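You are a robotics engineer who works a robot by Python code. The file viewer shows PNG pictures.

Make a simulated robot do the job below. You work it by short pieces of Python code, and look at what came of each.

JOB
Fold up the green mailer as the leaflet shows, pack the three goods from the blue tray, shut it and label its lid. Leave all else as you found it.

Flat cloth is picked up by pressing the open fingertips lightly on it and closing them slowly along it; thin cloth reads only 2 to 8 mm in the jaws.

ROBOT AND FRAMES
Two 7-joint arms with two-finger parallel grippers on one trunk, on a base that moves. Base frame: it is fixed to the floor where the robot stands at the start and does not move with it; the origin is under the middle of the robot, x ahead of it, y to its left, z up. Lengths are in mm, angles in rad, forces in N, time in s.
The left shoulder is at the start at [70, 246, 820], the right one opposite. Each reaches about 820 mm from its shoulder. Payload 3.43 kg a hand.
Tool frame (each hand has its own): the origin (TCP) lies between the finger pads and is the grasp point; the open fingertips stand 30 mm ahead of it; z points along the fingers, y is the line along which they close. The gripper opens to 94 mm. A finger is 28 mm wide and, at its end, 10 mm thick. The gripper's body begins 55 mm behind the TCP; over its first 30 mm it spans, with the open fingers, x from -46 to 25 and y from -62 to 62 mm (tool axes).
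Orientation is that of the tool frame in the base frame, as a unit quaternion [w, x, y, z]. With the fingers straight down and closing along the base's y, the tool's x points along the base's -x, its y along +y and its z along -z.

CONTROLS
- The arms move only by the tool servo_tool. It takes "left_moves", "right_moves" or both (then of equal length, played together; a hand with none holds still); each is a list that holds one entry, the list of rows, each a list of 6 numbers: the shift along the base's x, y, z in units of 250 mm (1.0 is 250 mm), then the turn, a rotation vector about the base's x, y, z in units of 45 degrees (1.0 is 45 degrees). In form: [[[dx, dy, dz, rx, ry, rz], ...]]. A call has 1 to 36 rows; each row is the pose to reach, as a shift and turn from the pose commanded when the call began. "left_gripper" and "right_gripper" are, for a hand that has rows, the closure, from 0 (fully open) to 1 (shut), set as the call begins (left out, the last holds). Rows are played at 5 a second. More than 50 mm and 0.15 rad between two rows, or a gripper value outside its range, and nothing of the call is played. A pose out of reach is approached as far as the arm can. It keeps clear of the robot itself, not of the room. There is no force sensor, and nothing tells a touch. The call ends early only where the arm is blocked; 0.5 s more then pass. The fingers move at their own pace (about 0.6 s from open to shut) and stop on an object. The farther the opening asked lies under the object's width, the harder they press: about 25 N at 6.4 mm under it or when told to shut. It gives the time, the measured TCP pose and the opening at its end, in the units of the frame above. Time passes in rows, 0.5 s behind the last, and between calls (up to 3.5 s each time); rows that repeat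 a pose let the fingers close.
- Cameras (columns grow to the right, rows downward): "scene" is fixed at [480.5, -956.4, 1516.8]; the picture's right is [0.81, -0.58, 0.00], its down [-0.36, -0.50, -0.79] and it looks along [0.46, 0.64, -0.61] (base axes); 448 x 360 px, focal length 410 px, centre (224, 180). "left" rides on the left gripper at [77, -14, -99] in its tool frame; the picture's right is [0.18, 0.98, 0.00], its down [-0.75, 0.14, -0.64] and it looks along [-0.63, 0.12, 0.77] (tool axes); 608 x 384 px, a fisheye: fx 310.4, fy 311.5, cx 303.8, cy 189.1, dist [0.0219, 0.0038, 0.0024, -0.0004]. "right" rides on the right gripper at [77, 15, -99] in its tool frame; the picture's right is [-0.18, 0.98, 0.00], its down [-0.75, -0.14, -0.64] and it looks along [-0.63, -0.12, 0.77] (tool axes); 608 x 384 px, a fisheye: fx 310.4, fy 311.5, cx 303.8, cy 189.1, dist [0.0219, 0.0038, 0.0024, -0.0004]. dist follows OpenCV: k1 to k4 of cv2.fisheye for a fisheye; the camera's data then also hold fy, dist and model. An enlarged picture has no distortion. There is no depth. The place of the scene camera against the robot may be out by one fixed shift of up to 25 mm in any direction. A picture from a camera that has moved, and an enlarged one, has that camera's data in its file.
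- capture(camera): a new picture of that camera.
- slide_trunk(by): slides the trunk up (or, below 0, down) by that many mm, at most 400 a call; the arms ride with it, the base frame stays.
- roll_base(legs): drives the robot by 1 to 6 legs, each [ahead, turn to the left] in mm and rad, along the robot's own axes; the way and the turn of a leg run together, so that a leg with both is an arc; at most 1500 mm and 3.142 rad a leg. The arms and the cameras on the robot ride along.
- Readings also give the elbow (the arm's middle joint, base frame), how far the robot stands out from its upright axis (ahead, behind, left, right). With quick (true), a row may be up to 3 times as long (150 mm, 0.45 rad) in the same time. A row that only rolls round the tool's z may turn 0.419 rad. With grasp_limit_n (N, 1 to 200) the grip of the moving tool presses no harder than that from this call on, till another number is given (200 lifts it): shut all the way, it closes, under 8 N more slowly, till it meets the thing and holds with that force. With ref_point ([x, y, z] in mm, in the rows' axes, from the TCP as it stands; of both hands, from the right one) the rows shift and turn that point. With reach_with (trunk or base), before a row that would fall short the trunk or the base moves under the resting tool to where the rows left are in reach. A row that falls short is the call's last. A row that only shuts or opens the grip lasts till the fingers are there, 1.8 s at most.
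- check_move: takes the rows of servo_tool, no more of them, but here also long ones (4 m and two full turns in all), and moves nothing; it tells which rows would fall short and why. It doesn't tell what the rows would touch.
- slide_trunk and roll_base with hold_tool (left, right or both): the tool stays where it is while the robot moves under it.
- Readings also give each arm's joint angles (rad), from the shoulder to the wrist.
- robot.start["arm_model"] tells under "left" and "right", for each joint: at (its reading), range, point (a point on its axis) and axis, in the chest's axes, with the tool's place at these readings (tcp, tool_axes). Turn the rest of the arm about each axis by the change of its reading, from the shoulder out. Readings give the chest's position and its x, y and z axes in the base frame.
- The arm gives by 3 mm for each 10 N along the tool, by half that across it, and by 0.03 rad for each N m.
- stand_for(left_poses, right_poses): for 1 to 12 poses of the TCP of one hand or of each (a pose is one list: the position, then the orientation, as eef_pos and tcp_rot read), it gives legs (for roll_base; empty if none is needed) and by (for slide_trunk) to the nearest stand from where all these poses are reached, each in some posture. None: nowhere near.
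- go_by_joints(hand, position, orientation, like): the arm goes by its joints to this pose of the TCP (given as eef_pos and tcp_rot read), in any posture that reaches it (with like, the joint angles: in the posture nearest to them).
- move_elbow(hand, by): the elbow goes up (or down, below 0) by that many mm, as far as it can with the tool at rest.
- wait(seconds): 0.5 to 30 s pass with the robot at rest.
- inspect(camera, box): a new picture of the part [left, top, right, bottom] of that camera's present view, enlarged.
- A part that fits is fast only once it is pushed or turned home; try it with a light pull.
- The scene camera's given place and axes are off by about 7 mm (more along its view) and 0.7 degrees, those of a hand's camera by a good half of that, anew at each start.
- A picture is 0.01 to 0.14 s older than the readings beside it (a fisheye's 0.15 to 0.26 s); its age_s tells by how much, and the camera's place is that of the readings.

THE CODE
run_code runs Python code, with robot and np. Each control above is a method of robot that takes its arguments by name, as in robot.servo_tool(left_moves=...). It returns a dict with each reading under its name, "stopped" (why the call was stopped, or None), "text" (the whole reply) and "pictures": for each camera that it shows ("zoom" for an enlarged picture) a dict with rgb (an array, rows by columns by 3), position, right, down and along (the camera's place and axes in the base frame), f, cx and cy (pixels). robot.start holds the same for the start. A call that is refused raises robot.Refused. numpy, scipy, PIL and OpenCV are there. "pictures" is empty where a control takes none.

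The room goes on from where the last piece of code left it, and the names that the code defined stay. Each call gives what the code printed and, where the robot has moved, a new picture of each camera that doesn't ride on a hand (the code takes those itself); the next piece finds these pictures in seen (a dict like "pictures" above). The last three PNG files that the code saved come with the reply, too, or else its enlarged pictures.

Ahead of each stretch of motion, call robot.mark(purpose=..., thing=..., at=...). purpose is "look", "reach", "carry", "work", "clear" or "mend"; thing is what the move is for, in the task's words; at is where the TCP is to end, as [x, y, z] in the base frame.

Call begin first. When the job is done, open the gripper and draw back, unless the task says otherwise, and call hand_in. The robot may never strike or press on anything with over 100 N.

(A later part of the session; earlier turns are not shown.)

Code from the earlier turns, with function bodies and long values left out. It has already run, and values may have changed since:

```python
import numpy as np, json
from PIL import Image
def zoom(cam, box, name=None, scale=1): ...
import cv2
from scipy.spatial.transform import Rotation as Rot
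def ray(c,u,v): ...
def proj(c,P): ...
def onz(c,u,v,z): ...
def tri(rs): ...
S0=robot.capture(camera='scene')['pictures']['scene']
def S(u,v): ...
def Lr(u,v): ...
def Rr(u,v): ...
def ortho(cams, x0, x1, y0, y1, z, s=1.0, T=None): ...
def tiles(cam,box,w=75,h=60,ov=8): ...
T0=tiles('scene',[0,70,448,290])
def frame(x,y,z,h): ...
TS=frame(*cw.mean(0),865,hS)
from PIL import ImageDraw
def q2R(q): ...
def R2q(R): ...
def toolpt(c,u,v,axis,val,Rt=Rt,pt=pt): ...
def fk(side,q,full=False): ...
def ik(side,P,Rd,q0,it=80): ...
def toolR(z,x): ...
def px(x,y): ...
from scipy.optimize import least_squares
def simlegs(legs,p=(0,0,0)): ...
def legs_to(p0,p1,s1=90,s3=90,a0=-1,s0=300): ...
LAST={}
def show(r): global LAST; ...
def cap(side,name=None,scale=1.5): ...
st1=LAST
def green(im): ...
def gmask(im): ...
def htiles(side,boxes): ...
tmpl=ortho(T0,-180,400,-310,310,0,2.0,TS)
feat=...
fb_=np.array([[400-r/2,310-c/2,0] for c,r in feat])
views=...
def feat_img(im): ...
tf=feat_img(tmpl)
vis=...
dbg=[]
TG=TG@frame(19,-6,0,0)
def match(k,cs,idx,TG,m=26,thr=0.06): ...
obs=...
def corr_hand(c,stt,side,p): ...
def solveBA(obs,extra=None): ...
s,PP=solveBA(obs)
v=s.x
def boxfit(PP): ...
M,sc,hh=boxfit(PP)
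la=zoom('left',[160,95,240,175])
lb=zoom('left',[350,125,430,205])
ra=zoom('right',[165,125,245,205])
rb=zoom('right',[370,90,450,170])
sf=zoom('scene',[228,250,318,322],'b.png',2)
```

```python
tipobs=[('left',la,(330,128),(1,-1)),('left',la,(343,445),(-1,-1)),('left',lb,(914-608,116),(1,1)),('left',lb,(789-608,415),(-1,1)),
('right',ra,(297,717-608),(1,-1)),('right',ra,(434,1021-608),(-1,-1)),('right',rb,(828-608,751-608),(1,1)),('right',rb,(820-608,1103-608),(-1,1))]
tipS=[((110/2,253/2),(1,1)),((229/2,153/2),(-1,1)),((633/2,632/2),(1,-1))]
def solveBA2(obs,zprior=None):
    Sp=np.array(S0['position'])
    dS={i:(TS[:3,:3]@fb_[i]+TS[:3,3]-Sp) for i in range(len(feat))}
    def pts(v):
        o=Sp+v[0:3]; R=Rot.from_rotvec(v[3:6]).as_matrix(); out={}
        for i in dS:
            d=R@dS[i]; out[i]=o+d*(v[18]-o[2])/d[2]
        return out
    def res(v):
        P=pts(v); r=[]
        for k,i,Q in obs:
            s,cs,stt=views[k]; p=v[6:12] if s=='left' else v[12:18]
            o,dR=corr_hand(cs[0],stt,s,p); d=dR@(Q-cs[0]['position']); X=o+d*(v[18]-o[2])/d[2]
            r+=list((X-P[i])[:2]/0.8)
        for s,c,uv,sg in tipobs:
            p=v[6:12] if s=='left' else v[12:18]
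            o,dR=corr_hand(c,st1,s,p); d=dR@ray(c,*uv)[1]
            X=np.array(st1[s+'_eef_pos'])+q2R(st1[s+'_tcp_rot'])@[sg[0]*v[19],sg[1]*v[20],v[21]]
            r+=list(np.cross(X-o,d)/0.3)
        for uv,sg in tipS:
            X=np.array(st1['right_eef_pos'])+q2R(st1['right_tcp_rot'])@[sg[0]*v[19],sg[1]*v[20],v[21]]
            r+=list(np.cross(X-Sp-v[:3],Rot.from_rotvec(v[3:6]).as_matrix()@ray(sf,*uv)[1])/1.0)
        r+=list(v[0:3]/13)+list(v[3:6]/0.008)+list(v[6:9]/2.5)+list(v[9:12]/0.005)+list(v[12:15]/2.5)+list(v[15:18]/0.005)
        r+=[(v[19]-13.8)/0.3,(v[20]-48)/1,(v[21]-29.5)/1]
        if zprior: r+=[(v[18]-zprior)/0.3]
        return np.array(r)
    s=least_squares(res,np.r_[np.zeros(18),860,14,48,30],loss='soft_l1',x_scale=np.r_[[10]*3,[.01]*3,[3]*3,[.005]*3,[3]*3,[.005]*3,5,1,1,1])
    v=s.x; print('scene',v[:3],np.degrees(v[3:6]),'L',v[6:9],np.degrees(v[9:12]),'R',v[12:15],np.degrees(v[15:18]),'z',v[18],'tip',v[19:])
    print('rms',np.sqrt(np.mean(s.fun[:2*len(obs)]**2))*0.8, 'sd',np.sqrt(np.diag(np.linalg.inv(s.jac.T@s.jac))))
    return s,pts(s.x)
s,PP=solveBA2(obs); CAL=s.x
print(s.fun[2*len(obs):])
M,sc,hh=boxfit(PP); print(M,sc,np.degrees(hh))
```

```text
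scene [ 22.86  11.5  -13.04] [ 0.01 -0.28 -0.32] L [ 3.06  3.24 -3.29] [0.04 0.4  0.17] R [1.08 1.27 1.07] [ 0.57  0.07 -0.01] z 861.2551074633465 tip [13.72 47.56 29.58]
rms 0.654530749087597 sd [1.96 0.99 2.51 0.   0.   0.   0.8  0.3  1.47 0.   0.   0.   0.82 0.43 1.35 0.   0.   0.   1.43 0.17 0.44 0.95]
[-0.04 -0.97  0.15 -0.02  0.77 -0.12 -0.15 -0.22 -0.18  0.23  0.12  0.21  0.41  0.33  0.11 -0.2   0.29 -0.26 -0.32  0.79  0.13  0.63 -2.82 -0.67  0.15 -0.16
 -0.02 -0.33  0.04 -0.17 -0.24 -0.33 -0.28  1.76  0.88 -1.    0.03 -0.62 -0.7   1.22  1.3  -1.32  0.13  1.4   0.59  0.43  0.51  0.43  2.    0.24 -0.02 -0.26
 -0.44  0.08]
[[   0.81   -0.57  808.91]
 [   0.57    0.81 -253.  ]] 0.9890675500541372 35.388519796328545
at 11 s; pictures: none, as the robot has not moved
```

```python
lib='''
def fix(c,side,stt=None):
    c=dict(c)
    if side=='scene':
        dR=Rot.from_rotvec(CAL[3:6]).as_matrix(); c['position']=np.array(c['position'])+CAL[:3]
    else:
        o,dR=corr_hand(c,stt or LAST,side,CAL[6:12] if side=='left' else CAL[12:18]); c['position']=o
    for k in ('right','down','along'): c[k]=dR@c[k]
    return c
def capf(side): return fix(robot.capture(camera=side)['pictures'][side],side)
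def zoomf(side,box): return fix(zoom(side,box),side)
def Tr(x=0,y=0,z=0):
    T=np.eye(4); T[:3,3]=[x,y,z]; return T
def Rr_(ax,deg):
    T=np.eye(4); T[:3,:3]=Rot.from_euler(ax,deg,degrees=True).as_matrix(); return T
def ap(T,P):
    P=np.array(P,float); return P@T[:3,:3].T+T[:3,3]
DM=dict(hx=78.7,hy=120.7,H=74.7,wy=118.2,ear=74.7,Ho=76.2,sp=6.4,Hi=73.3,lid=153.8,ly=109.8,tuck=68.7,ty=104.8,dust=66.2,hz=-1.0)
ANG0=dict(F=0,B=0,FL=0,FR=0,BL=0,BR=0,L1=0,L2=0,L3=0,R1=0,R2=0,R3=0,lid=0,tuck=0,DL=0,DR=0)
def panels(A,TB):
    d=DM; A={**ANG0,**A}; out={}
    # each panel: frame T (local x away from its hinge, y along the hinge, z = inner side), polygon
    T0_=TB@Tr(z=d['hz'])
    out['base']=(T0_,[(-d['hx'],-d['hy']),(d['hx'],-d['hy']),(d['hx'],d['hy']),(-d['hx'],d['hy'])])
    def child(T,x,y,rz,a): return T@Tr(x,y)@Rr_('z',rz)@Rr_('y',-a)
    rect=lambda L,w:[(0,-w),(L,-w),(L,w),(0,w)]
    TF=child(T0_,-d['hx'],0,180,A['F']); out['F']=(TF,[(0,-d['wy']),(d['H'],-d['wy']),(d['H'],-10),(d['H']-7,-7),(d['H']-10,0),(d['H']-7,7),(d['H'],10),(d['H'],d['wy']),(0,d['wy'])])
    TK=child(T0_,d['hx'],0,0,A['B']); out['B']=(TK,rect(d['H'],d['wy']))
    for nm,T,sg in (('FL',TF,-1),('FR',TF,1),('BL',TK,1),('BR',TK,-1)):
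        E=child(T,0,sg*d['wy'],90*sg,A[nm]); e=d['ear']
        out[nm]=(E,[(x,-sg*y) for x,y in [(0,3),(e-4,3),(e,7),(e,57.5),(e-25,69.5),(0,72.5)]])
    for nm,sg in (('L',1),('R',-1)):
        T1=child(T0_,0,sg*d['hy'],90*sg,A[nm+'1']); out[nm+'1']=(T1,rect(d['Ho'],80))
        T2=child(T1,d['Ho'],0,0,A[nm+'2']); out[nm+'2']=(T2,rect(d['sp'],76.2))
        T3=child(T2,d['sp'],0,0,A[nm+'3']); h=d['Hi']
        out[nm+'3']=(T3,[(0,-76),(h,-73.6),(h,-57),(h+3,-56),(h+3,-27),(h,-26),(h,26),(h+3,27),(h+3,56),(h,57),(h,73.6),(0,76)])
    TL=child(TK,d['H'],0,0,A['lid']); out['lid']=(TL,rect(d['lid'],d['ly']))
    TT=child(TL,d['lid'],0,0,A['tuck']); t=d['tuck']; w=d['ty']
    out['tuck']=(TT,[(0,-w),(t-21,-w),(t-6,-w+6),(t,-w+21),(t,w-21),(t-6,w-6),(t-21,w),(0,w)])
    for nm,sg in (('DL',1),('DR',-1)):
        E=child(TL,0,sg*d['ly'],90*sg,A[nm]); e=d['dust']
        out[nm]=(E,[(x,-sg*y) for x,y in [(0,3),(10,5),(22,12),(35,24),(50,44),(e,69),(e,125),(0,147.5)]])
    return out
def wire(A,TB,z=0):
    return {k:ap(T,[(x,y,z) for x,y in poly]) for k,(T,poly) in panels(A,TB).items()}
def overlay(c,A=None,TB=None,scale=2,pts=None,only=None,z=0,col=(255,0,255)):
    im=Image.fromarray(c['rgb']); im=im.resize((int(im.width*scale),int(im.height*scale)),Image.LANCZOS); D=ImageDraw.Draw(im)
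    if A is not None:
        for k,P in wire(A,TB,z).items():
            if only and k not in only: continue
            Q=np.vstack([np.linspace(P[i],P[(i+1)%len(P)],8) for i in range(len(P))])
            ok=((Q-c['position'])@c['along'])>(-20 if c.get('model') else 10)
            uv=(proj(c,Q)+0.0)*scale
            for i in range(len(Q)-1):
                if ok[i] and ok[i+1]: D.line([tuple(uv[i]),tuple(uv[i+1])],fill=col)
    if pts is not None:
        for u,v in proj(c,pts)*scale: D.ellipse([u-3,v-3,u+3,v+3],outline=(255,0,0))
    return im
def meas(side,r=None):
    r=r or LAST; T=np.eye(4); T[:3,:3]=q2R(r[side+'_tcp_rot']); T[:3,3]=r[side+'_eef_pos']; return T
def pose(p,R):
    T=np.eye(4); T[:3,:3]=R; T[:3,3]=p; return T
def tipPose(tip,z,x,off=(0,0,30)):
    R=toolR(z,x); return pose(np.array(tip,float)-R@np.array(off,float),R)
def dist2(A,B): return np.linalg.norm(A[:3,3]-B[:3,3]),np.linalg.norm(Rot.from_matrix(B[:3,:3]@A[:3,:3].T).as_rotvec())
def lerpT(A,B,t,off=(0,0,0)):
    R=Rot.from_rotvec(t*Rot.from_matrix(B[:3,:3]@A[:3,:3].T).as_rotvec()).as_matrix()@A[:3,:3]
    return pose((1-t)*ap(A,off)+t*ap(B,off)-R@np.array(off,float),R)
def path(wps,v=30,w=0.12,n=None,smooth=0,ease=True,off=(0,0,0)):
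    # wps[0] is the start; returns row poses at about v mm / w rad a row
    dense=[wps[0]]
    for A,B in zip(wps[:-1],wps[1:]):
        a,b=dist2(A,B); k=max(1,int(np.ceil(max(a/2,b/0.008))))
        dense+=[lerpT(A,B,(i+1)/k,off) for i in range(k)]
    if smooth:
        from scipy.ndimage import gaussian_filter1d
        P=np.array([T[:3,3] for T in dense]); Q=Rot.from_matrix([T[:3,:3] for T in dense]).as_quat()
        for i in range(1,len(Q)):
            if Q[i]@Q[i-1]<0: Q[i]*=-1
        def g(X):
            m=min(len(X)-1,int(2*smooth)+1); Y=np.vstack([2*X[0]-X[m:0:-1],X,2*X[-1]-X[-2:-m-2:-1]])
            return gaussian_filter1d(Y,smooth/2,axis=0)[m:-m]
        P=g(P); Q=g(Q); dense=[pose(p,Rot.from_quat(q).as_matrix()) for p,q in zip(P,Q)]; dense[0]=wps[0]; dense[-1]=wps[-1]
    cost=np.r_[0,np.cumsum([max(dist2(A,B)[0]/v,dist2(A,B)[1]/w,1e-9) for A,B in zip(dense[:-1],dense[1:])])]
    if n is None: n=max(1,int(np.ceil(cost[-1]*(1.2 if ease else 1))))
    t=np.arange(1,n+1)/n
    if ease: t=t-0.2*np.sin(2*np.pi*t)/(2*np.pi)
    out=[]
    for c in t*cost[-1]:
        i=min(np.searchsorted(cost,c-1e-9),len(cost)-1); i=max(i,1)
        out.append(lerpT(dense[i-1],dense[i],np.clip((c-cost[i-1])/(cost[i]-cost[i-1]),0,1)))
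    return out
def rows(C,Ts):
    out=[];prev=np.zeros(3)
    for T in Ts:
        rv=Rot.from_matrix(T[:3,:3]@C[:3,:3].T).as_rotvec()
        out.append([float(a) for a in np.r_[(T[:3,3]-C[:3,3])/250,rv/(np.pi/4)]])
    return [out]
def pad(L,R):
    if L and R:
        n=max(len(L),len(R)); L=L+[L[-1]]*(n-len(L)); R=R+[R[-1]]*(n-len(R))
    return L,R
def gap2c(g): return float(np.clip(1-g/94,0,1))
def chk(L=None,R=None):
    L,R=pad(L,R); n=len(L or R); idx=np.unique(np.linspace(0,n-1,min(n,36)).round().astype(int)); kw={}
    if L: kw['left_moves']=rows(CMD['left'],[L[i] for i in idx])
    if R: kw['right_moves']=rows(CMD['right'],[R[i] for i in idx])
    r=robot.check_move(**kw); print('check:',r['text'][:600]); return r
def go(L=None,R=None,lg=None,rg=None,quiet=False,**kw0):
    global LAST
    L,R=pad(L,R); n=len(L or R); k=int(np.ceil(n/36)); step=int(np.ceil(n/k))
    for a in range(0,n,step):
        kw=dict(kw0)
        if L:
            kw['left_moves']=rows(CMD['left'],L[a:a+step])
            if lg is not None: kw['left_gripper']=gap2c(lg)
        if R:
            kw['right_moves']=rows(CMD['right'],R[a:a+step])
            if rg is not None: kw['right_gripper']=gap2c(rg)
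        r=robot.servo_tool(**kw); LAST=r
        if r['stopped']:
            print('STOPPED',r['text'])
            for s,X in (('left',L),('right',R)):
                if X: CMD[s]=meas(s)
            raise RuntimeError('stopped: '+str(r['stopped']))
        if L: CMD['left']=L[a:a+step][-1]
        if R: CMD['right']=R[a:a+step][-1]
    if not quiet: rep()
    return r
def rep():
    for s in ('left','right'):
        Mx=meas(s); C=CMD[s]; Rb=TB[:3,:3].T
        print(' ',s,'tip(box)',ap(np.linalg.inv(TB),ap(Mx,(0,0,30))),'err',Rb@(Mx[:3,3]-C[:3,3]),'deg',np.degrees(Rb@Rot.from_matrix(Mx[:3,:3]@C[:3,:3].T).as_rotvec()),'gap',LAST[s+'_finger_gap'],'q',np.array(LAST[s+'_joint angles']))
def mark(purpose,thing,T): robot.mark(purpose=purpose,thing=thing,at=[float(round(a,1)) for a in T[:3,3]])
'''
exec(lib)
CMD={'left':meas('left'),'right':meas('right')}
T0f=[fix(c,'scene') for c in T0]
TB=frame(M[0,2],M[1,2],CAL[18],hh)@Tr(0.5,0.5)
im=ortho(T0f,-180,400,-310,310,0,2.0,TB); I=Image.fromarray(im); D=ImageDraw.Draw(I)
for k,P in wire({},np.eye(4)).items():
    D.polygon([((310-p[1])*2,(400-p[0])*2) for p in P],outline=(255,0,255))
I.save('a.png'); print(TB)
```

```text
[[   0.82   -0.58    0.    809.03]
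 [   0.58    0.82    0.   -252.3 ]
 [   0.      0.      1.    861.26]
 [   0.      0.      0.      1.  ]]
at 11 s; pictures: a.png
```

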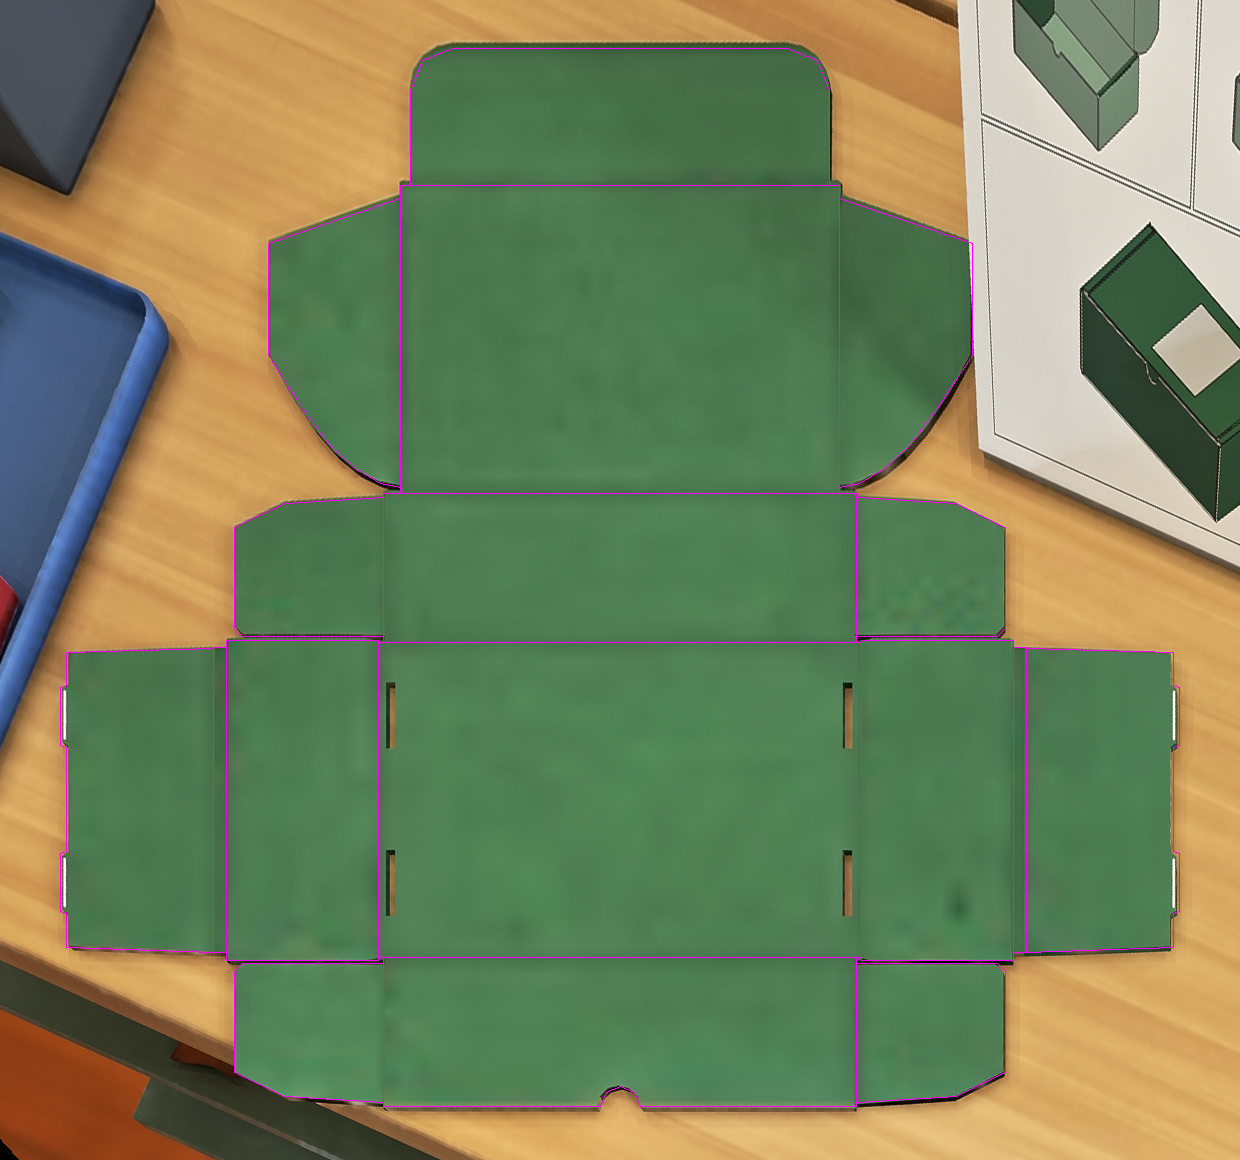

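```python
def B(tip,z,x,off=(0,0,30)): return TB@tipPose(tip,z,x,off)
sd=lambda a:np.sin(np.radians(a)); cd=lambda a:np.cos(np.radians(a))
OUT=(0,-47,30)
Lpre=B((-160,75,10),(sd(2.2),0,-cd(2.2)),(0,1,0),OUT)
Rpre=B((22,-95,10),(0,0,-1),(0,-1,0))
Lp=path([CMD['left'],TB@Tr(z=45)@np.linalg.inv(TB)@Lpre,Lpre],n=22,smooth=20)
Rp=path([CMD['right'],Tr(z=55)@Rpre,Rpre],n=22,smooth=25)
print(max(dist2(a,b)[1] for a,b in zip(Rp[:-1],Rp[1:])),max(dist2(a,b)[0] for a,b in zip(Rp[:-1],Rp[1:])))
r=chk(Lp,Rp); print(r.keys())
```

```text
0.11696754108909846 22.782553838359313
check: every row is in reach
dict_keys(['stopped', 'text', 'every row is in reach', 'pictures'])
at 11 s; pictures: scene
```

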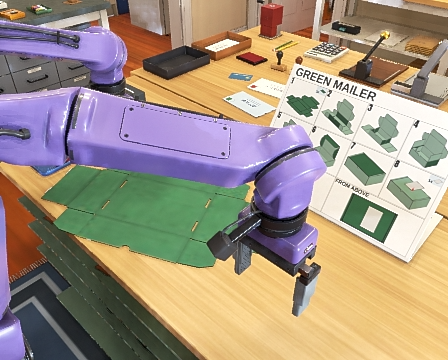

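```python
mark('reach','green mailer: base and front wall edge',Lpre)
go(Lp,Rp,lg=94,rg=40)
cl=capf('left'); cr=capf('right')
overlay(cl,{},TB,z=1).save('a.png'); overlay(cr,{},TB,z=1).save('b.png')
print(LAST['text'])
```

```text
left tip(box) [-113.11   73.74   11.47] err [-0.24 -1.2  -0.34] deg [-0.13 -0.31  0.35] gap 93.8 q [ 2.69  0.06  0.78  1.98 -0.22 -1.06  0.17]
  right tip(box) [ 22.67 -95.39  10.25] err [ 0.62 -0.55  0.24] deg [ 0.31 -0.1  -0.16] gap 40.4 q [ 2.4  -0.21  0.22  1.26  0.38 -1.31 -1.32]
time_s: 17.2
left_eef_pos: [673.0, -258.4, 902.7]
left_tcp_rot: [0.011, 0.456, 0.89, 0.019]
left_finger_gap: 93.8
left_joint angles: [2.686, 0.056, 0.78, 1.979, -0.22, -1.058, 0.175]
left_elbow: [461.2, -67.7, 1272.6]
right_eef_pos: [882.8, -317.1, 901.5]
right_tcp_rot: [-0.002, 0.888, -0.46, -0.002]
right_finger_gap: 40.4
right_joint angles: [2.395, -0.213, 0.22, 1.257, 0.377, -1.312, -1.319]
right_elbow: [606.4, -470.9, 1206.2]
left joints allow a turn about the tool's z of: [4.538, -3.316]
right joints allow a turn about the tool's z of: [0.524, -2.967]
trunk travel left (down, up): [-598.0, 242.0]
robot x, y, heading: [297.7, -346.3, 0.196]
stands out: [641.0, 272.0, 316.0, 311.0]
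chest position: [294.8, -347.4, 1024.9]
chest axes: [[0.981, 0.1942, -0.0001], [-0.1942, 0.981, 0.0], [0.0001, 0.0, 1.0]]
at 17 s; pictures: scene, a.png, b.png
```

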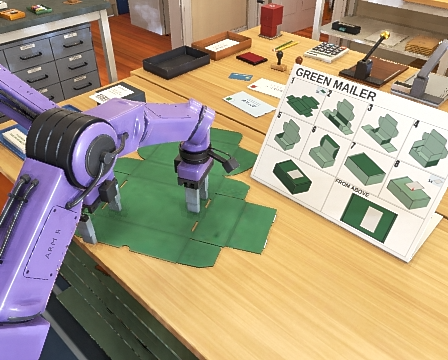

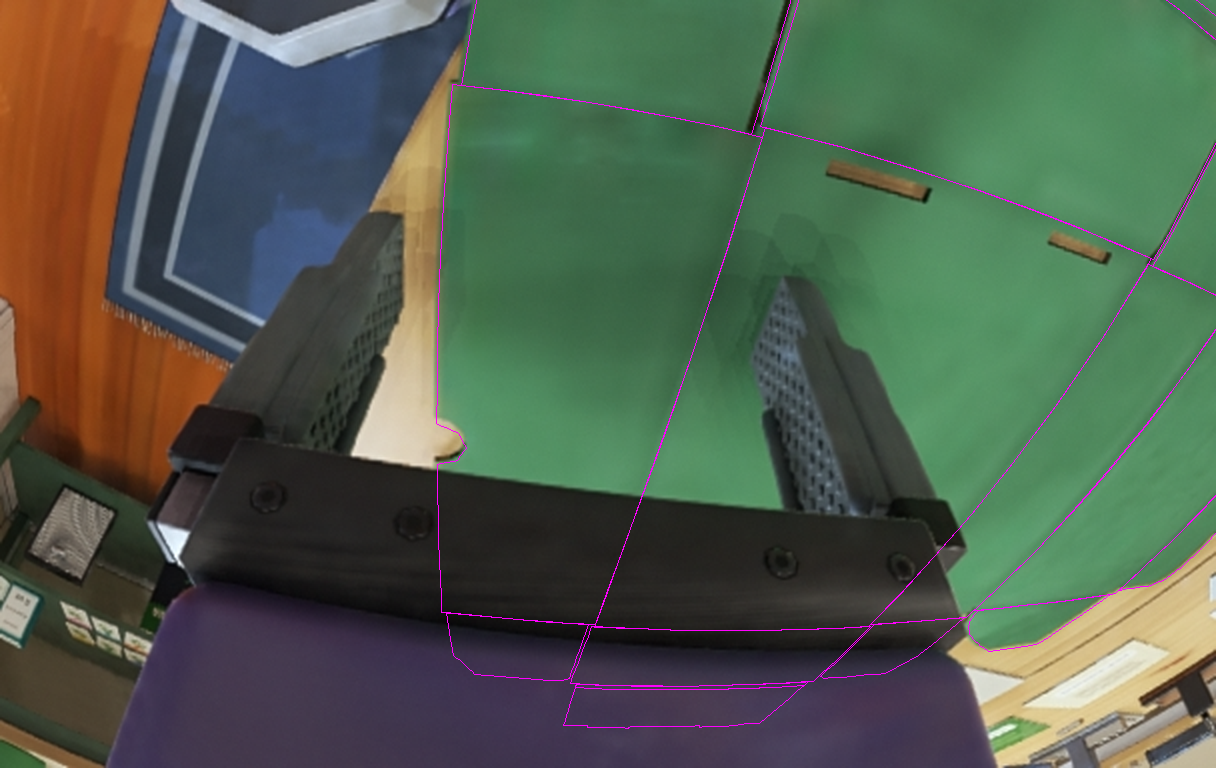

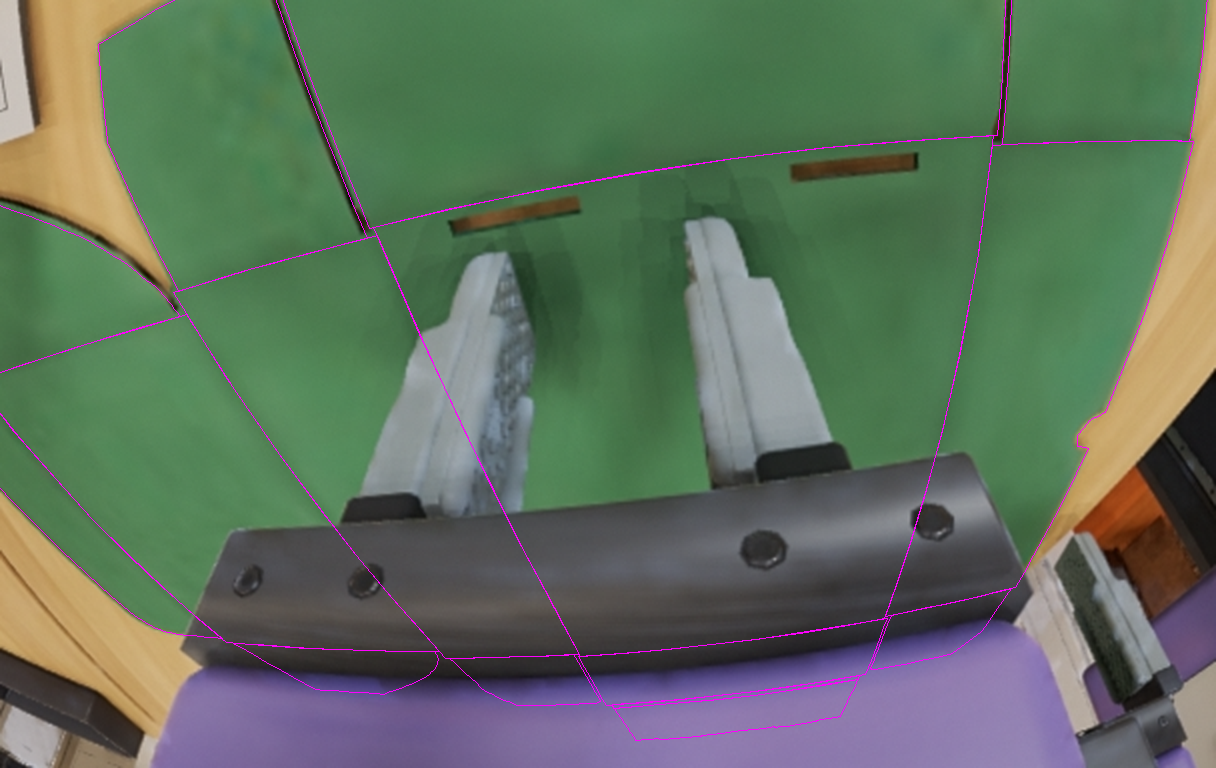

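```python
Rh=B((22,-95,-4),(0,0,-1),(0,-1,0))
Ld=B((-157.5,75,-2.8),(sd(2.2),0,-cd(2.2)),(0,1,0),OUT)
mark('reach','green mailer: hold the base, finger at the front wall edge',Ld)
go(path([CMD['left'],Ld],n=4),path([CMD['right'],Rh],n=4))
iTB=np.linalg.inv(TB)
print(ap(iTB@meas('left'),OUT))
cl=zoomf('left',[150,70,270,190]); overlay(cl,{},TB,z=1,scale=1.5).save('a.png')
```

```text
left tip(box) [-111.28   75.41    1.97] err [-0.89  0.55  2.96] deg [-0.28 -0.26  0.35] gap 93.7 q [ 2.66  0.04  0.76  1.98 -0.24 -1.02  0.16]
  right tip(box) [ 21.13 -94.12   2.75] err [-0.98  0.83  6.74] deg [ 0.11 -0.2  -0.16] gap 40.4 q [ 2.38 -0.22  0.22  1.26  0.37 -1.29 -1.33]
[-158.24   75.11   -0.05]
at 18 s; pictures: scene, a.png
```

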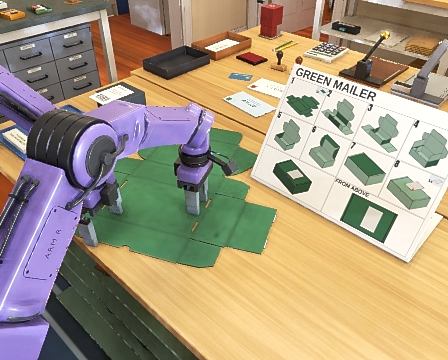

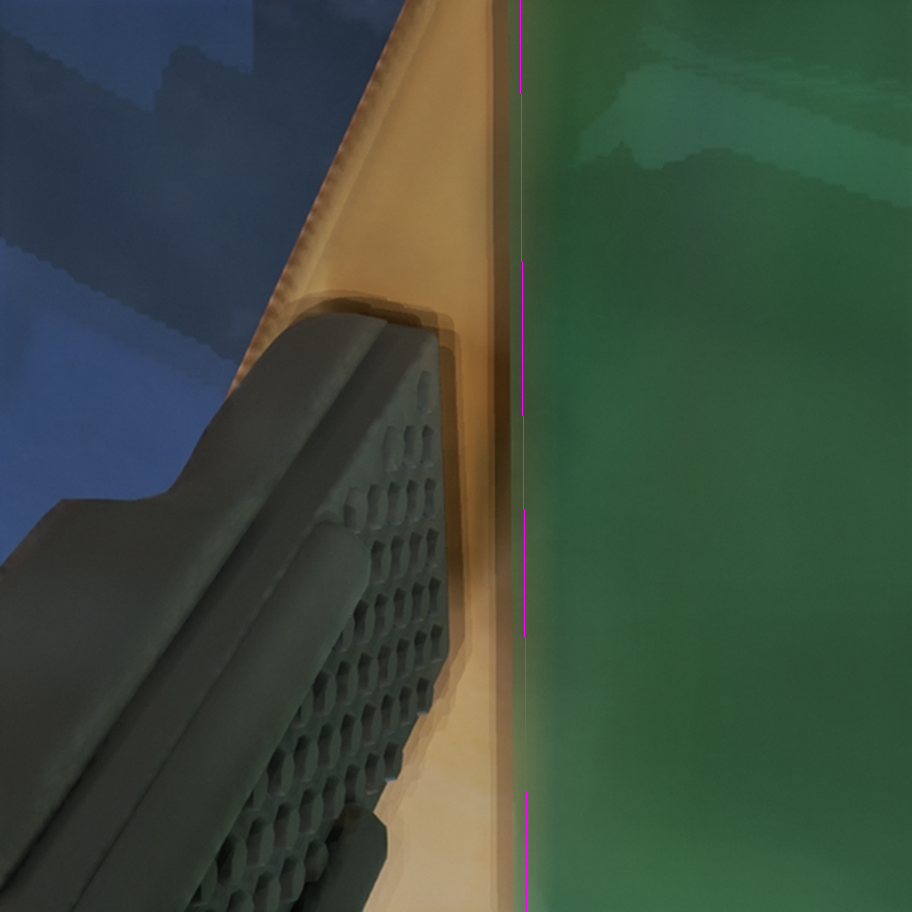

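```python
ZT=861.3
TB[2,3]=ZT+2.3; iTB=np.linalg.inv(TB)   # box z=0 is the board's top face
def liftF(th,ph,s,pre,Y=75):
    E=np.array([-78.7-(75.2-pre)*cd(th)-1.15*sd(th),Y,-1.15+(75.2-pre)*sd(th)-1.15*cd(th)])
    u=np.array([-sd(ph),0,cd(ph)])
    return B(E-s*u,-u,(0,1,0),OUT)
Lp=[B((-155.5,75,-2.9),(sd(2.2),0,-cd(2.2)),(0,1,0),OUT),liftF(0,2.2,0.3,0.5),liftF(0,2.2,0.3,1.8),liftF(0,2.2,0.3,1.8)]
for th in [1,3,6,9,12,16,20,24]: Lp.append(liftF(th,2.2+max(0,th-3)*0.75,0.6+th*0.04,1.8))
mark('work','front wall of the green mailer',Lp[-1])
go(Lp)
print(ap(iTB@meas('left'),OUT))
cl=capf('left'); cr=capf('right')
overlay(cl,{'F':24},TB).save('a.png'); overlay(cr,{'F':24},TB).save('b.png')
```

```text
left tip(box) [-100.16   74.28   41.25] err [ 0.91 -0.63  0.61] deg [-0.27  0.09  0.25] gap 93.8 q [ 2.84  0.    0.83  2.04 -0.39 -1.05  0.37]
  right tip(box) [ 21.16 -94.12   0.4 ] err [-0.92  0.91  6.74] deg [-0.05 -0.15 -0.31] gap 40.1 q [ 2.38 -0.22  0.22  1.26  0.37 -1.29 -1.32]
[-144.9    74.01   26.83]
at 22 s; pictures: scene, a.png, b.png
```

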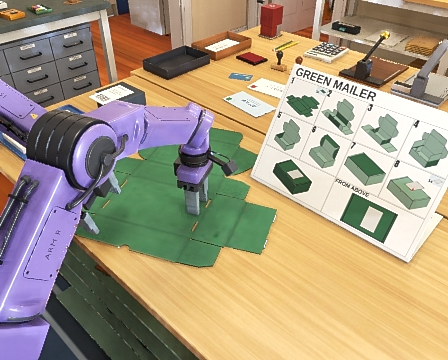

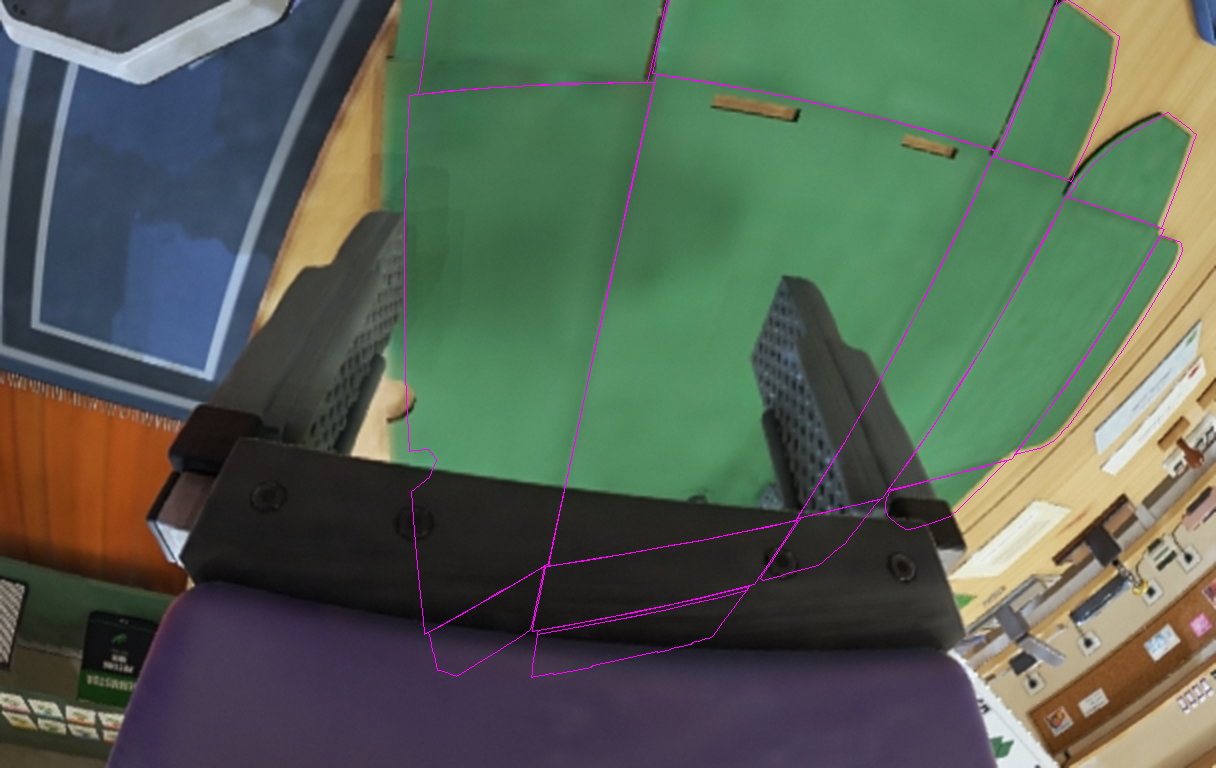

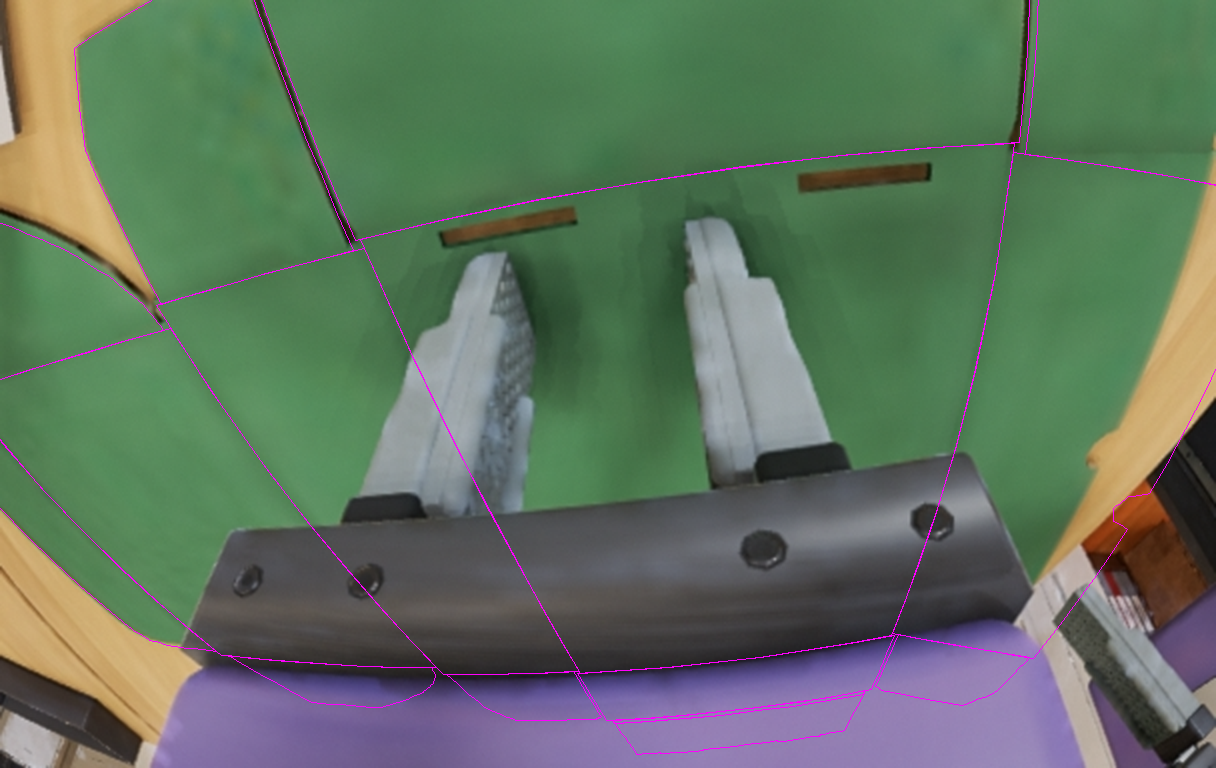

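```python
def edgeF(X,z,ph=2.2,Y=75): return B((X,Y,z),(sd(ph),0,-cd(ph)),(0,1,0),OUT)
Lp=path([CMD['left'],edgeF(-158,3),edgeF(-157.5,-3.0)],n=6)+[edgeF(-157.5,-3.0)]
mark('mend','front wall edge of the green mailer',edgeF(-150,-3))
go(Lp); print(ap(iTB@meas('left'),OUT))
z0=zoomf('left',[170,80,250,160]); r0=zoomf('right',[380,50,520,120])
go([edgeF(-154,-3),edgeF(-151,-3),edgeF(-150,-3)]); print(ap(iTB@meas('left'),OUT))
z1=zoomf('left',[170,80,250,160]); r1=zoomf('right',[380,50,520,120])
Image.fromarray(np.hstack([np.array(overlay(z,{},TB,z=1,scale=1)) for z in (z0,z1)])).save('a.png')
Image.fromarray(np.hstack([np.array(overlay(z,{},TB,z=1,scale=1)) for z in (r0,r1)])).save('b.png')
```

```text
left tip(box) [-110.81   74.83   -1.87] err [-0.41 -0.16 -0.68] deg [-0.02 -0.26  0.1 ] gap 93.8 q [ 2.58  0.12  0.83  1.98 -0.36 -1.1   0.29]
  right tip(box) [ 21.16 -94.12   0.4 ] err [-0.92  0.91  6.74] deg [-0.05 -0.15 -0.31] gap 39.7 q [ 2.38 -0.22  0.22  1.26  0.37 -1.29 -1.32]
[-157.76   74.75   -3.89]
  left tip(box) [-104.95   74.9    -1.08] err [-1.89 -0.14  0.12] deg [ 0.08  0.05 -0.06] gap 93.8 q [ 2.57  0.13  0.83  1.96 -0.36 -1.11  0.28]
  right tip(box) [ 21.08 -94.06   0.4 ] err [-1.    0.97  6.74] deg [-0.05 -0.15 -0.31] gap 39.9 q [ 2.38 -0.22  0.22  1.26  0.37 -1.29 -1.32]
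[-151.91   74.95   -2.84]
at 25 s; pictures: scene, a.png, b.png
```

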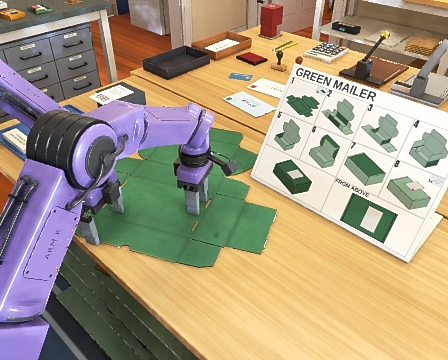

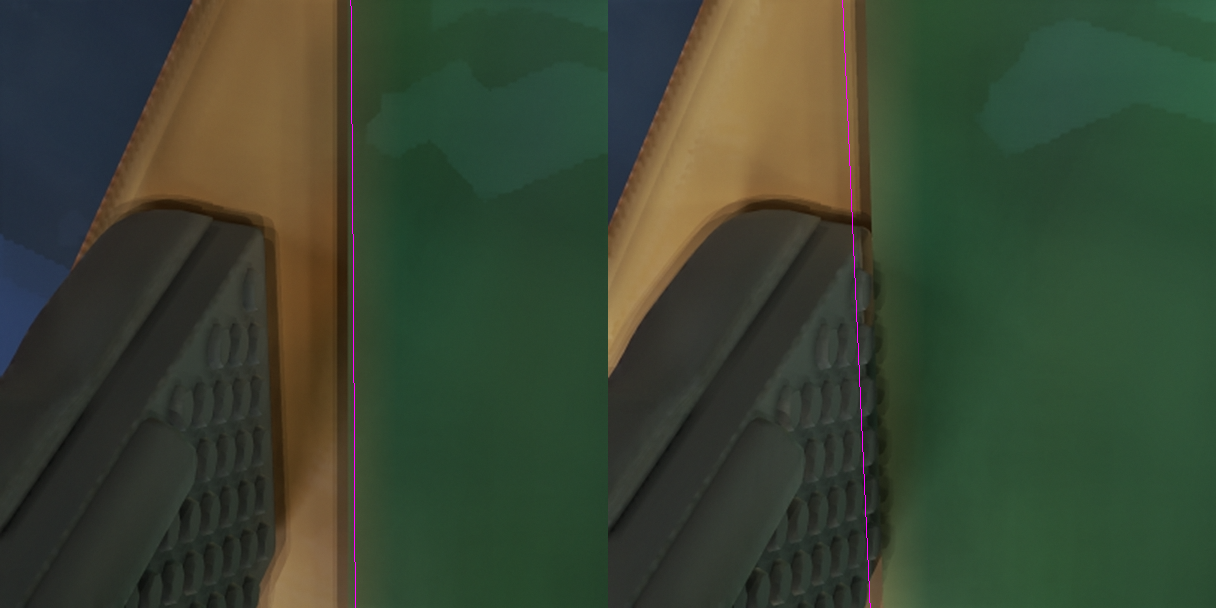

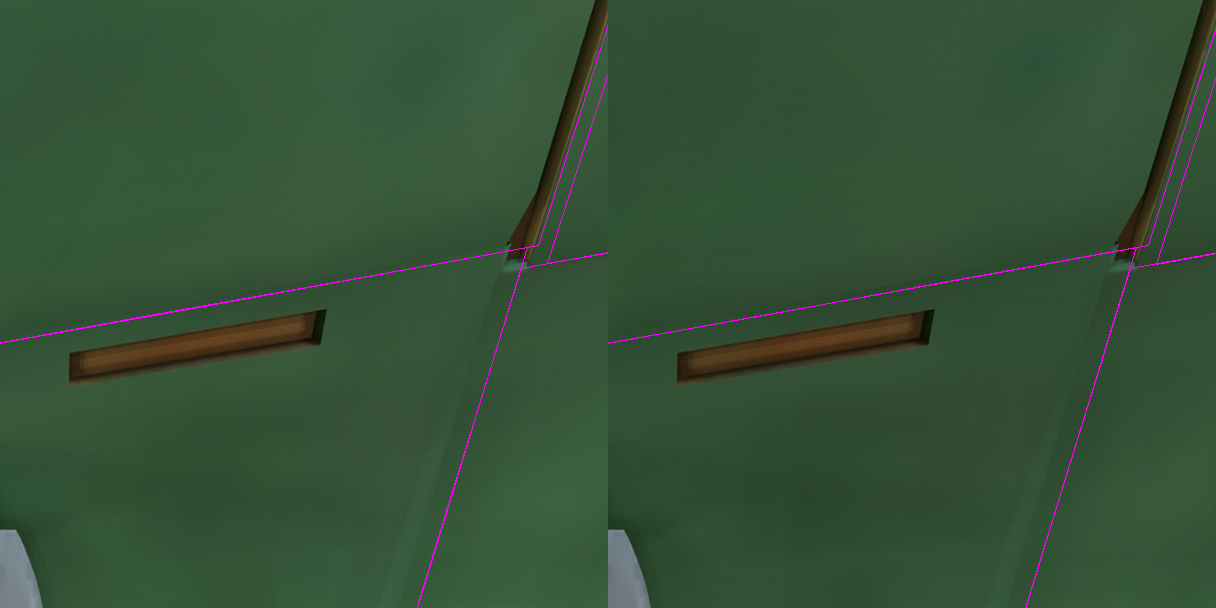

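```python
Lp=[liftF(th,2.2+max(0,th-3)*0.75,0.6+th*0.03,3.9) for th in [1,3,6,9,12]]
mark('work','front wall of the green mailer',Lp[-1])
go(Lp); print(ap(iTB@meas('left'),OUT))
z1=zoomf('left',[170,80,250,160]); overlay(z1,{'F':12},TB,scale=1.2).save('a.png')
cr=capf('right'); overlay(cr,{'F':12},TB).save('b.png')
```

```text
left tip(box) [-102.54   73.74   19.97] err [-0.47 -1.27  1.05] deg [ 0.01 -0.08  0.04] gap 93.8 q [ 2.67  0.09  0.84  1.99 -0.39 -1.1   0.34]
  right tip(box) [ 21.27 -93.96   0.4 ] err [-0.81  1.07  6.74] deg [-0.05 -0.15 -0.41] gap 39.8 q [ 2.38 -0.22  0.22  1.26  0.37 -1.29 -1.32]
[-148.95   73.7    12.6 ]
at 26 s; pictures: scene, a.png, b.png
```

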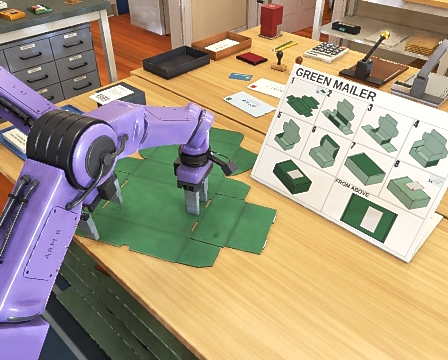

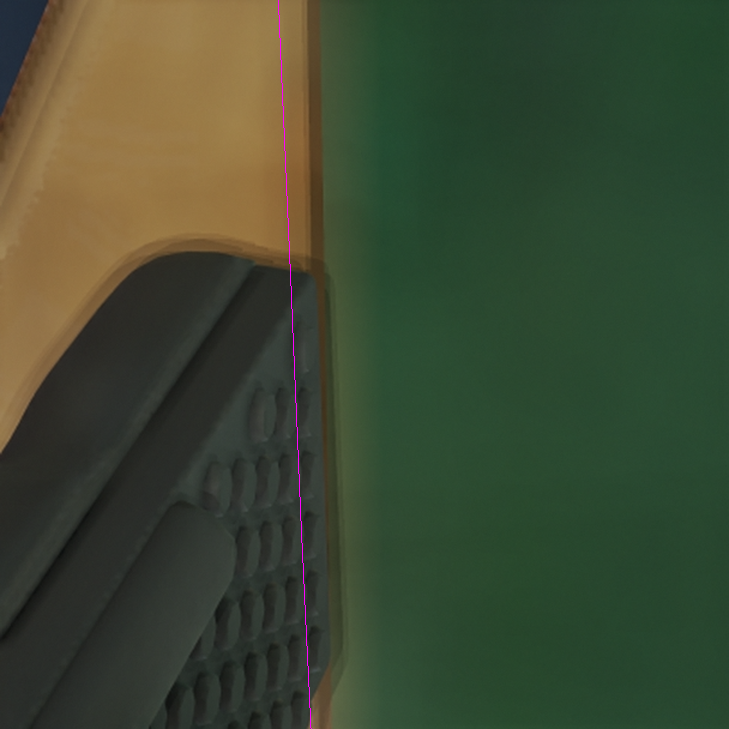

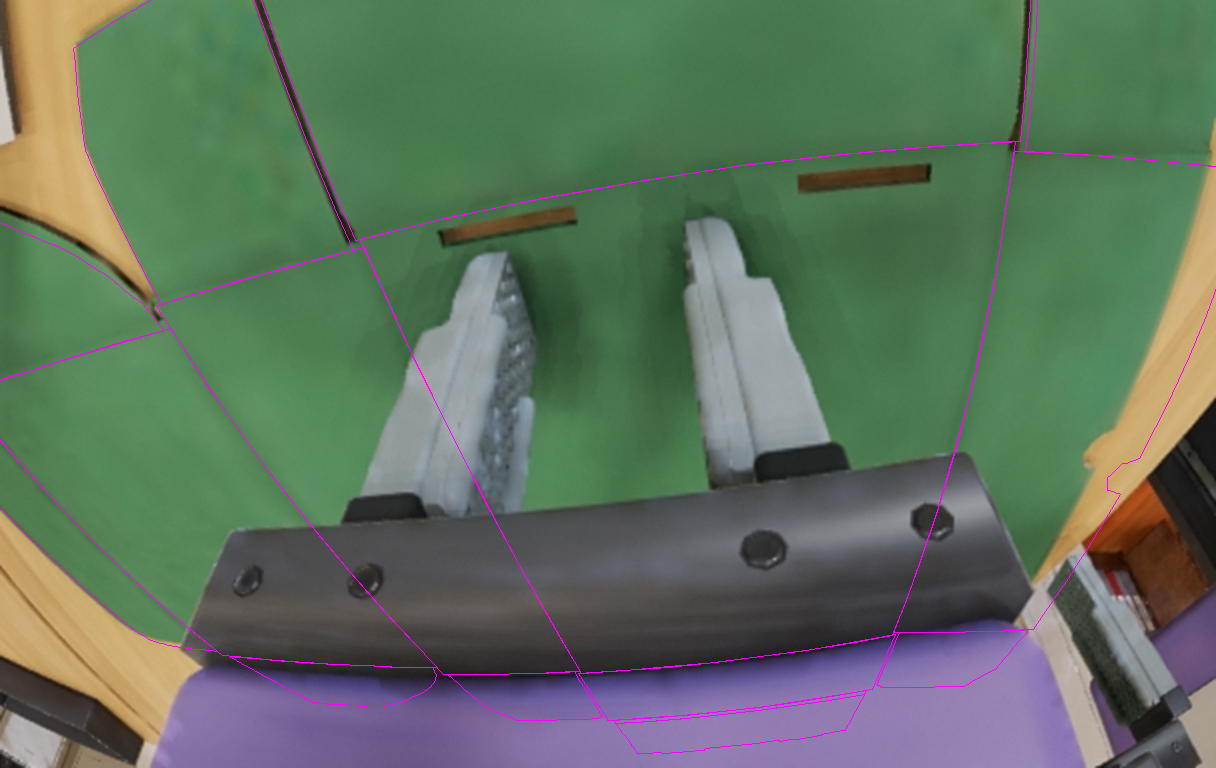

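```python
za_=zoomf('right',[425,60,485,110]); zb_=zoomf('right',[205,95,265,145])
Image.fromarray(np.hstack([za_['rgb'],zb_['rgb']])).save('a.png')
zc_=zoomf('right',[520,195,580,255]); Image.fromarray(zc_['rgb']).save('b.png')
print(ap(iTB,za_['position']),za_['f'])
```

```text
[   6.57 -171.99  126.13] 2187.9
at 26 s; pictures: a.png, b.png
```

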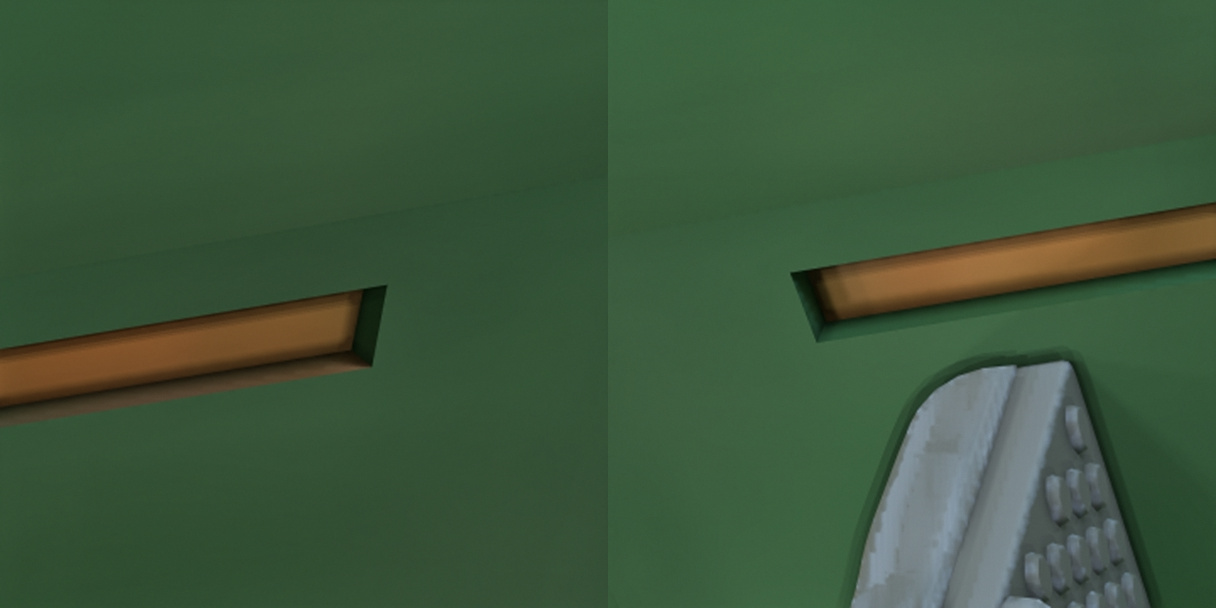

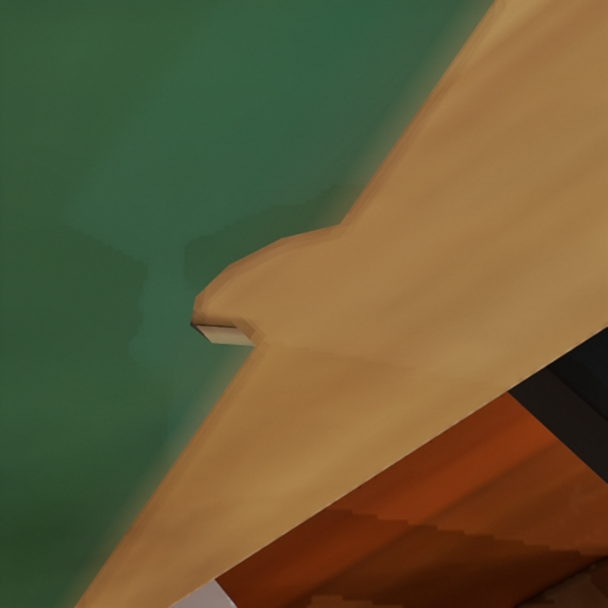

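```python
def thick(c,top,bot):
    P=onz(c,*top,TB[2,3]); o,d=ray(c,*bot); t=((P-o)[:2]@d[:2])/(d[:2]@d[:2]); Q=o+t*d; return ap(iTB,P),P[2]-Q[2],np.linalg.norm((P-Q)[:2])
print(thick(za_,(372,366),(352,351))); print(thick(zb_,(817-608,343),(828-608,322))); print(thick(zc_,(211,342),(197,324)))
for c,uv in [(za_,(387,285)),(zb_,(791-608,273))]: print(ap(iTB,onz(c,*uv,TB[2,3])))
```

```text
(array([ -55.74, -112.18,    0.  ]), np.float64(2.5239961826929402), np.float64(0.07384445117554901))
(array([  58.73, -113.72,    0.  ]), np.float64(2.814912307767827), np.float64(0.06637869544133326))
(array([-142.91,    8.92,    0.  ]), np.float64(2.7318849698430085), np.float64(0.20554615519409936))
[ -55.74 -116.84    0.  ]
[  58.58 -118.46    0.  ]
at 26 s; pictures: none, as the robot has not moved
```

```python
DM['hz']=-1.35; TB[2,3]=863.7; iTB=np.linalg.inv(TB)
Lp=path([CMD['left'],edgeF(-157,2),edgeF(-156,-4.6)],n=4)
mark('mend','front wall edge of the green mailer',edgeF(-156,-4.6))
go(Lp); print(ap(iTB@meas('left'),OUT))
go([edgeF(-156,-4.2),edgeF(-156,-3.9),edgeF(-156,-3.9)],lg=60,grasp_limit_n=6); print(ap(iTB@meas('left'),OUT))
z1=zoomf('left',[170,80,250,160]); overlay(z1,{},TB,z=1.35,scale=1.2).save('a.png')
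r0=capf('right')
```

```text
left tip(box) [-110.49   75.7    -1.58] err [-1.27  0.74  1.22] deg [-0.08  0.35  0.2 ] gap 93.7 q [ 2.57  0.13  0.83  1.97 -0.36 -1.11  0.29]
  right tip(box) [ 21.27 -93.96   0.3 ] err [-0.81  1.07  6.74] deg [-0.05 -0.15 -0.41] gap 39.9 q [ 2.38 -0.22  0.22  1.26  0.37 -1.29 -1.32]
[-157.47   75.53   -3.1 ]
  left tip(box) [-113.59   75.34   -2.58] err [-4.48  0.19 -0.48] deg [ 0.29  0.15 -0.41] gap 65.0 q [ 2.57  0.12  0.84  1.97 -0.36 -1.11  0.28]
  right tip(box) [ 21.18 -94.53   0.3 ] err [-0.93  0.55  6.74] deg [-0.15 -0.21 -0.31] gap 39.5 q [ 2.38 -0.22  0.22  1.26  0.37 -1.29 -1.32]
[-160.56   75.68   -4.26]
at 33 s; pictures: scene, a.png
```

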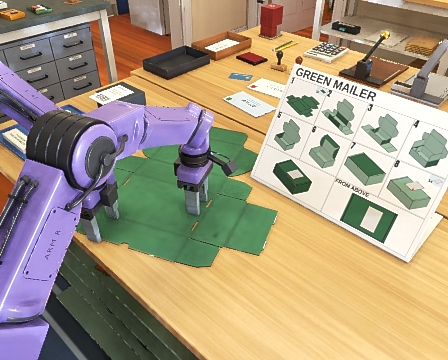

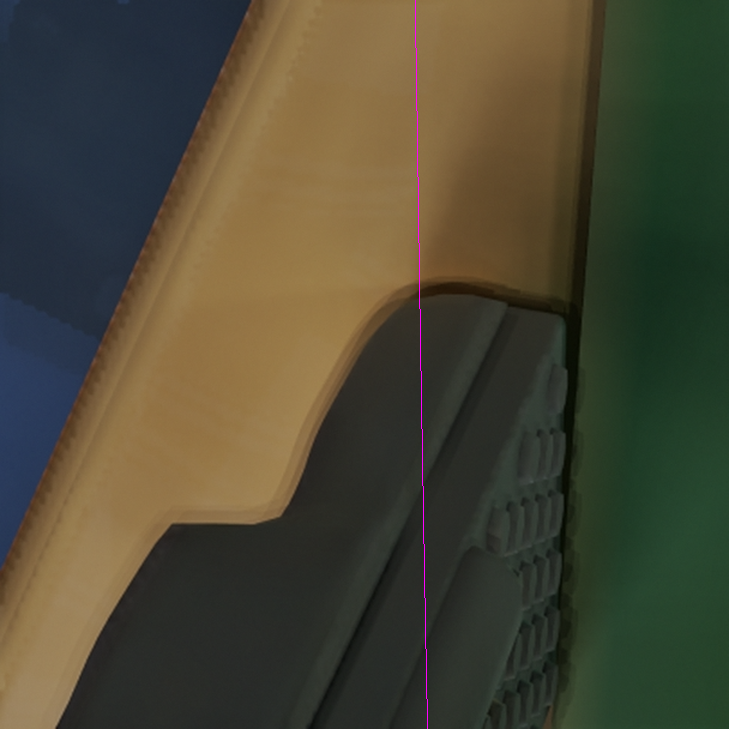

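```python
overlay(r0,{},TB,z=1.35).save('a.png')
cl=capf('left'); overlay(cl,{},TB,z=1.35).save('b.png')
```

```text
at 33 s; pictures: a.png, b.png
```

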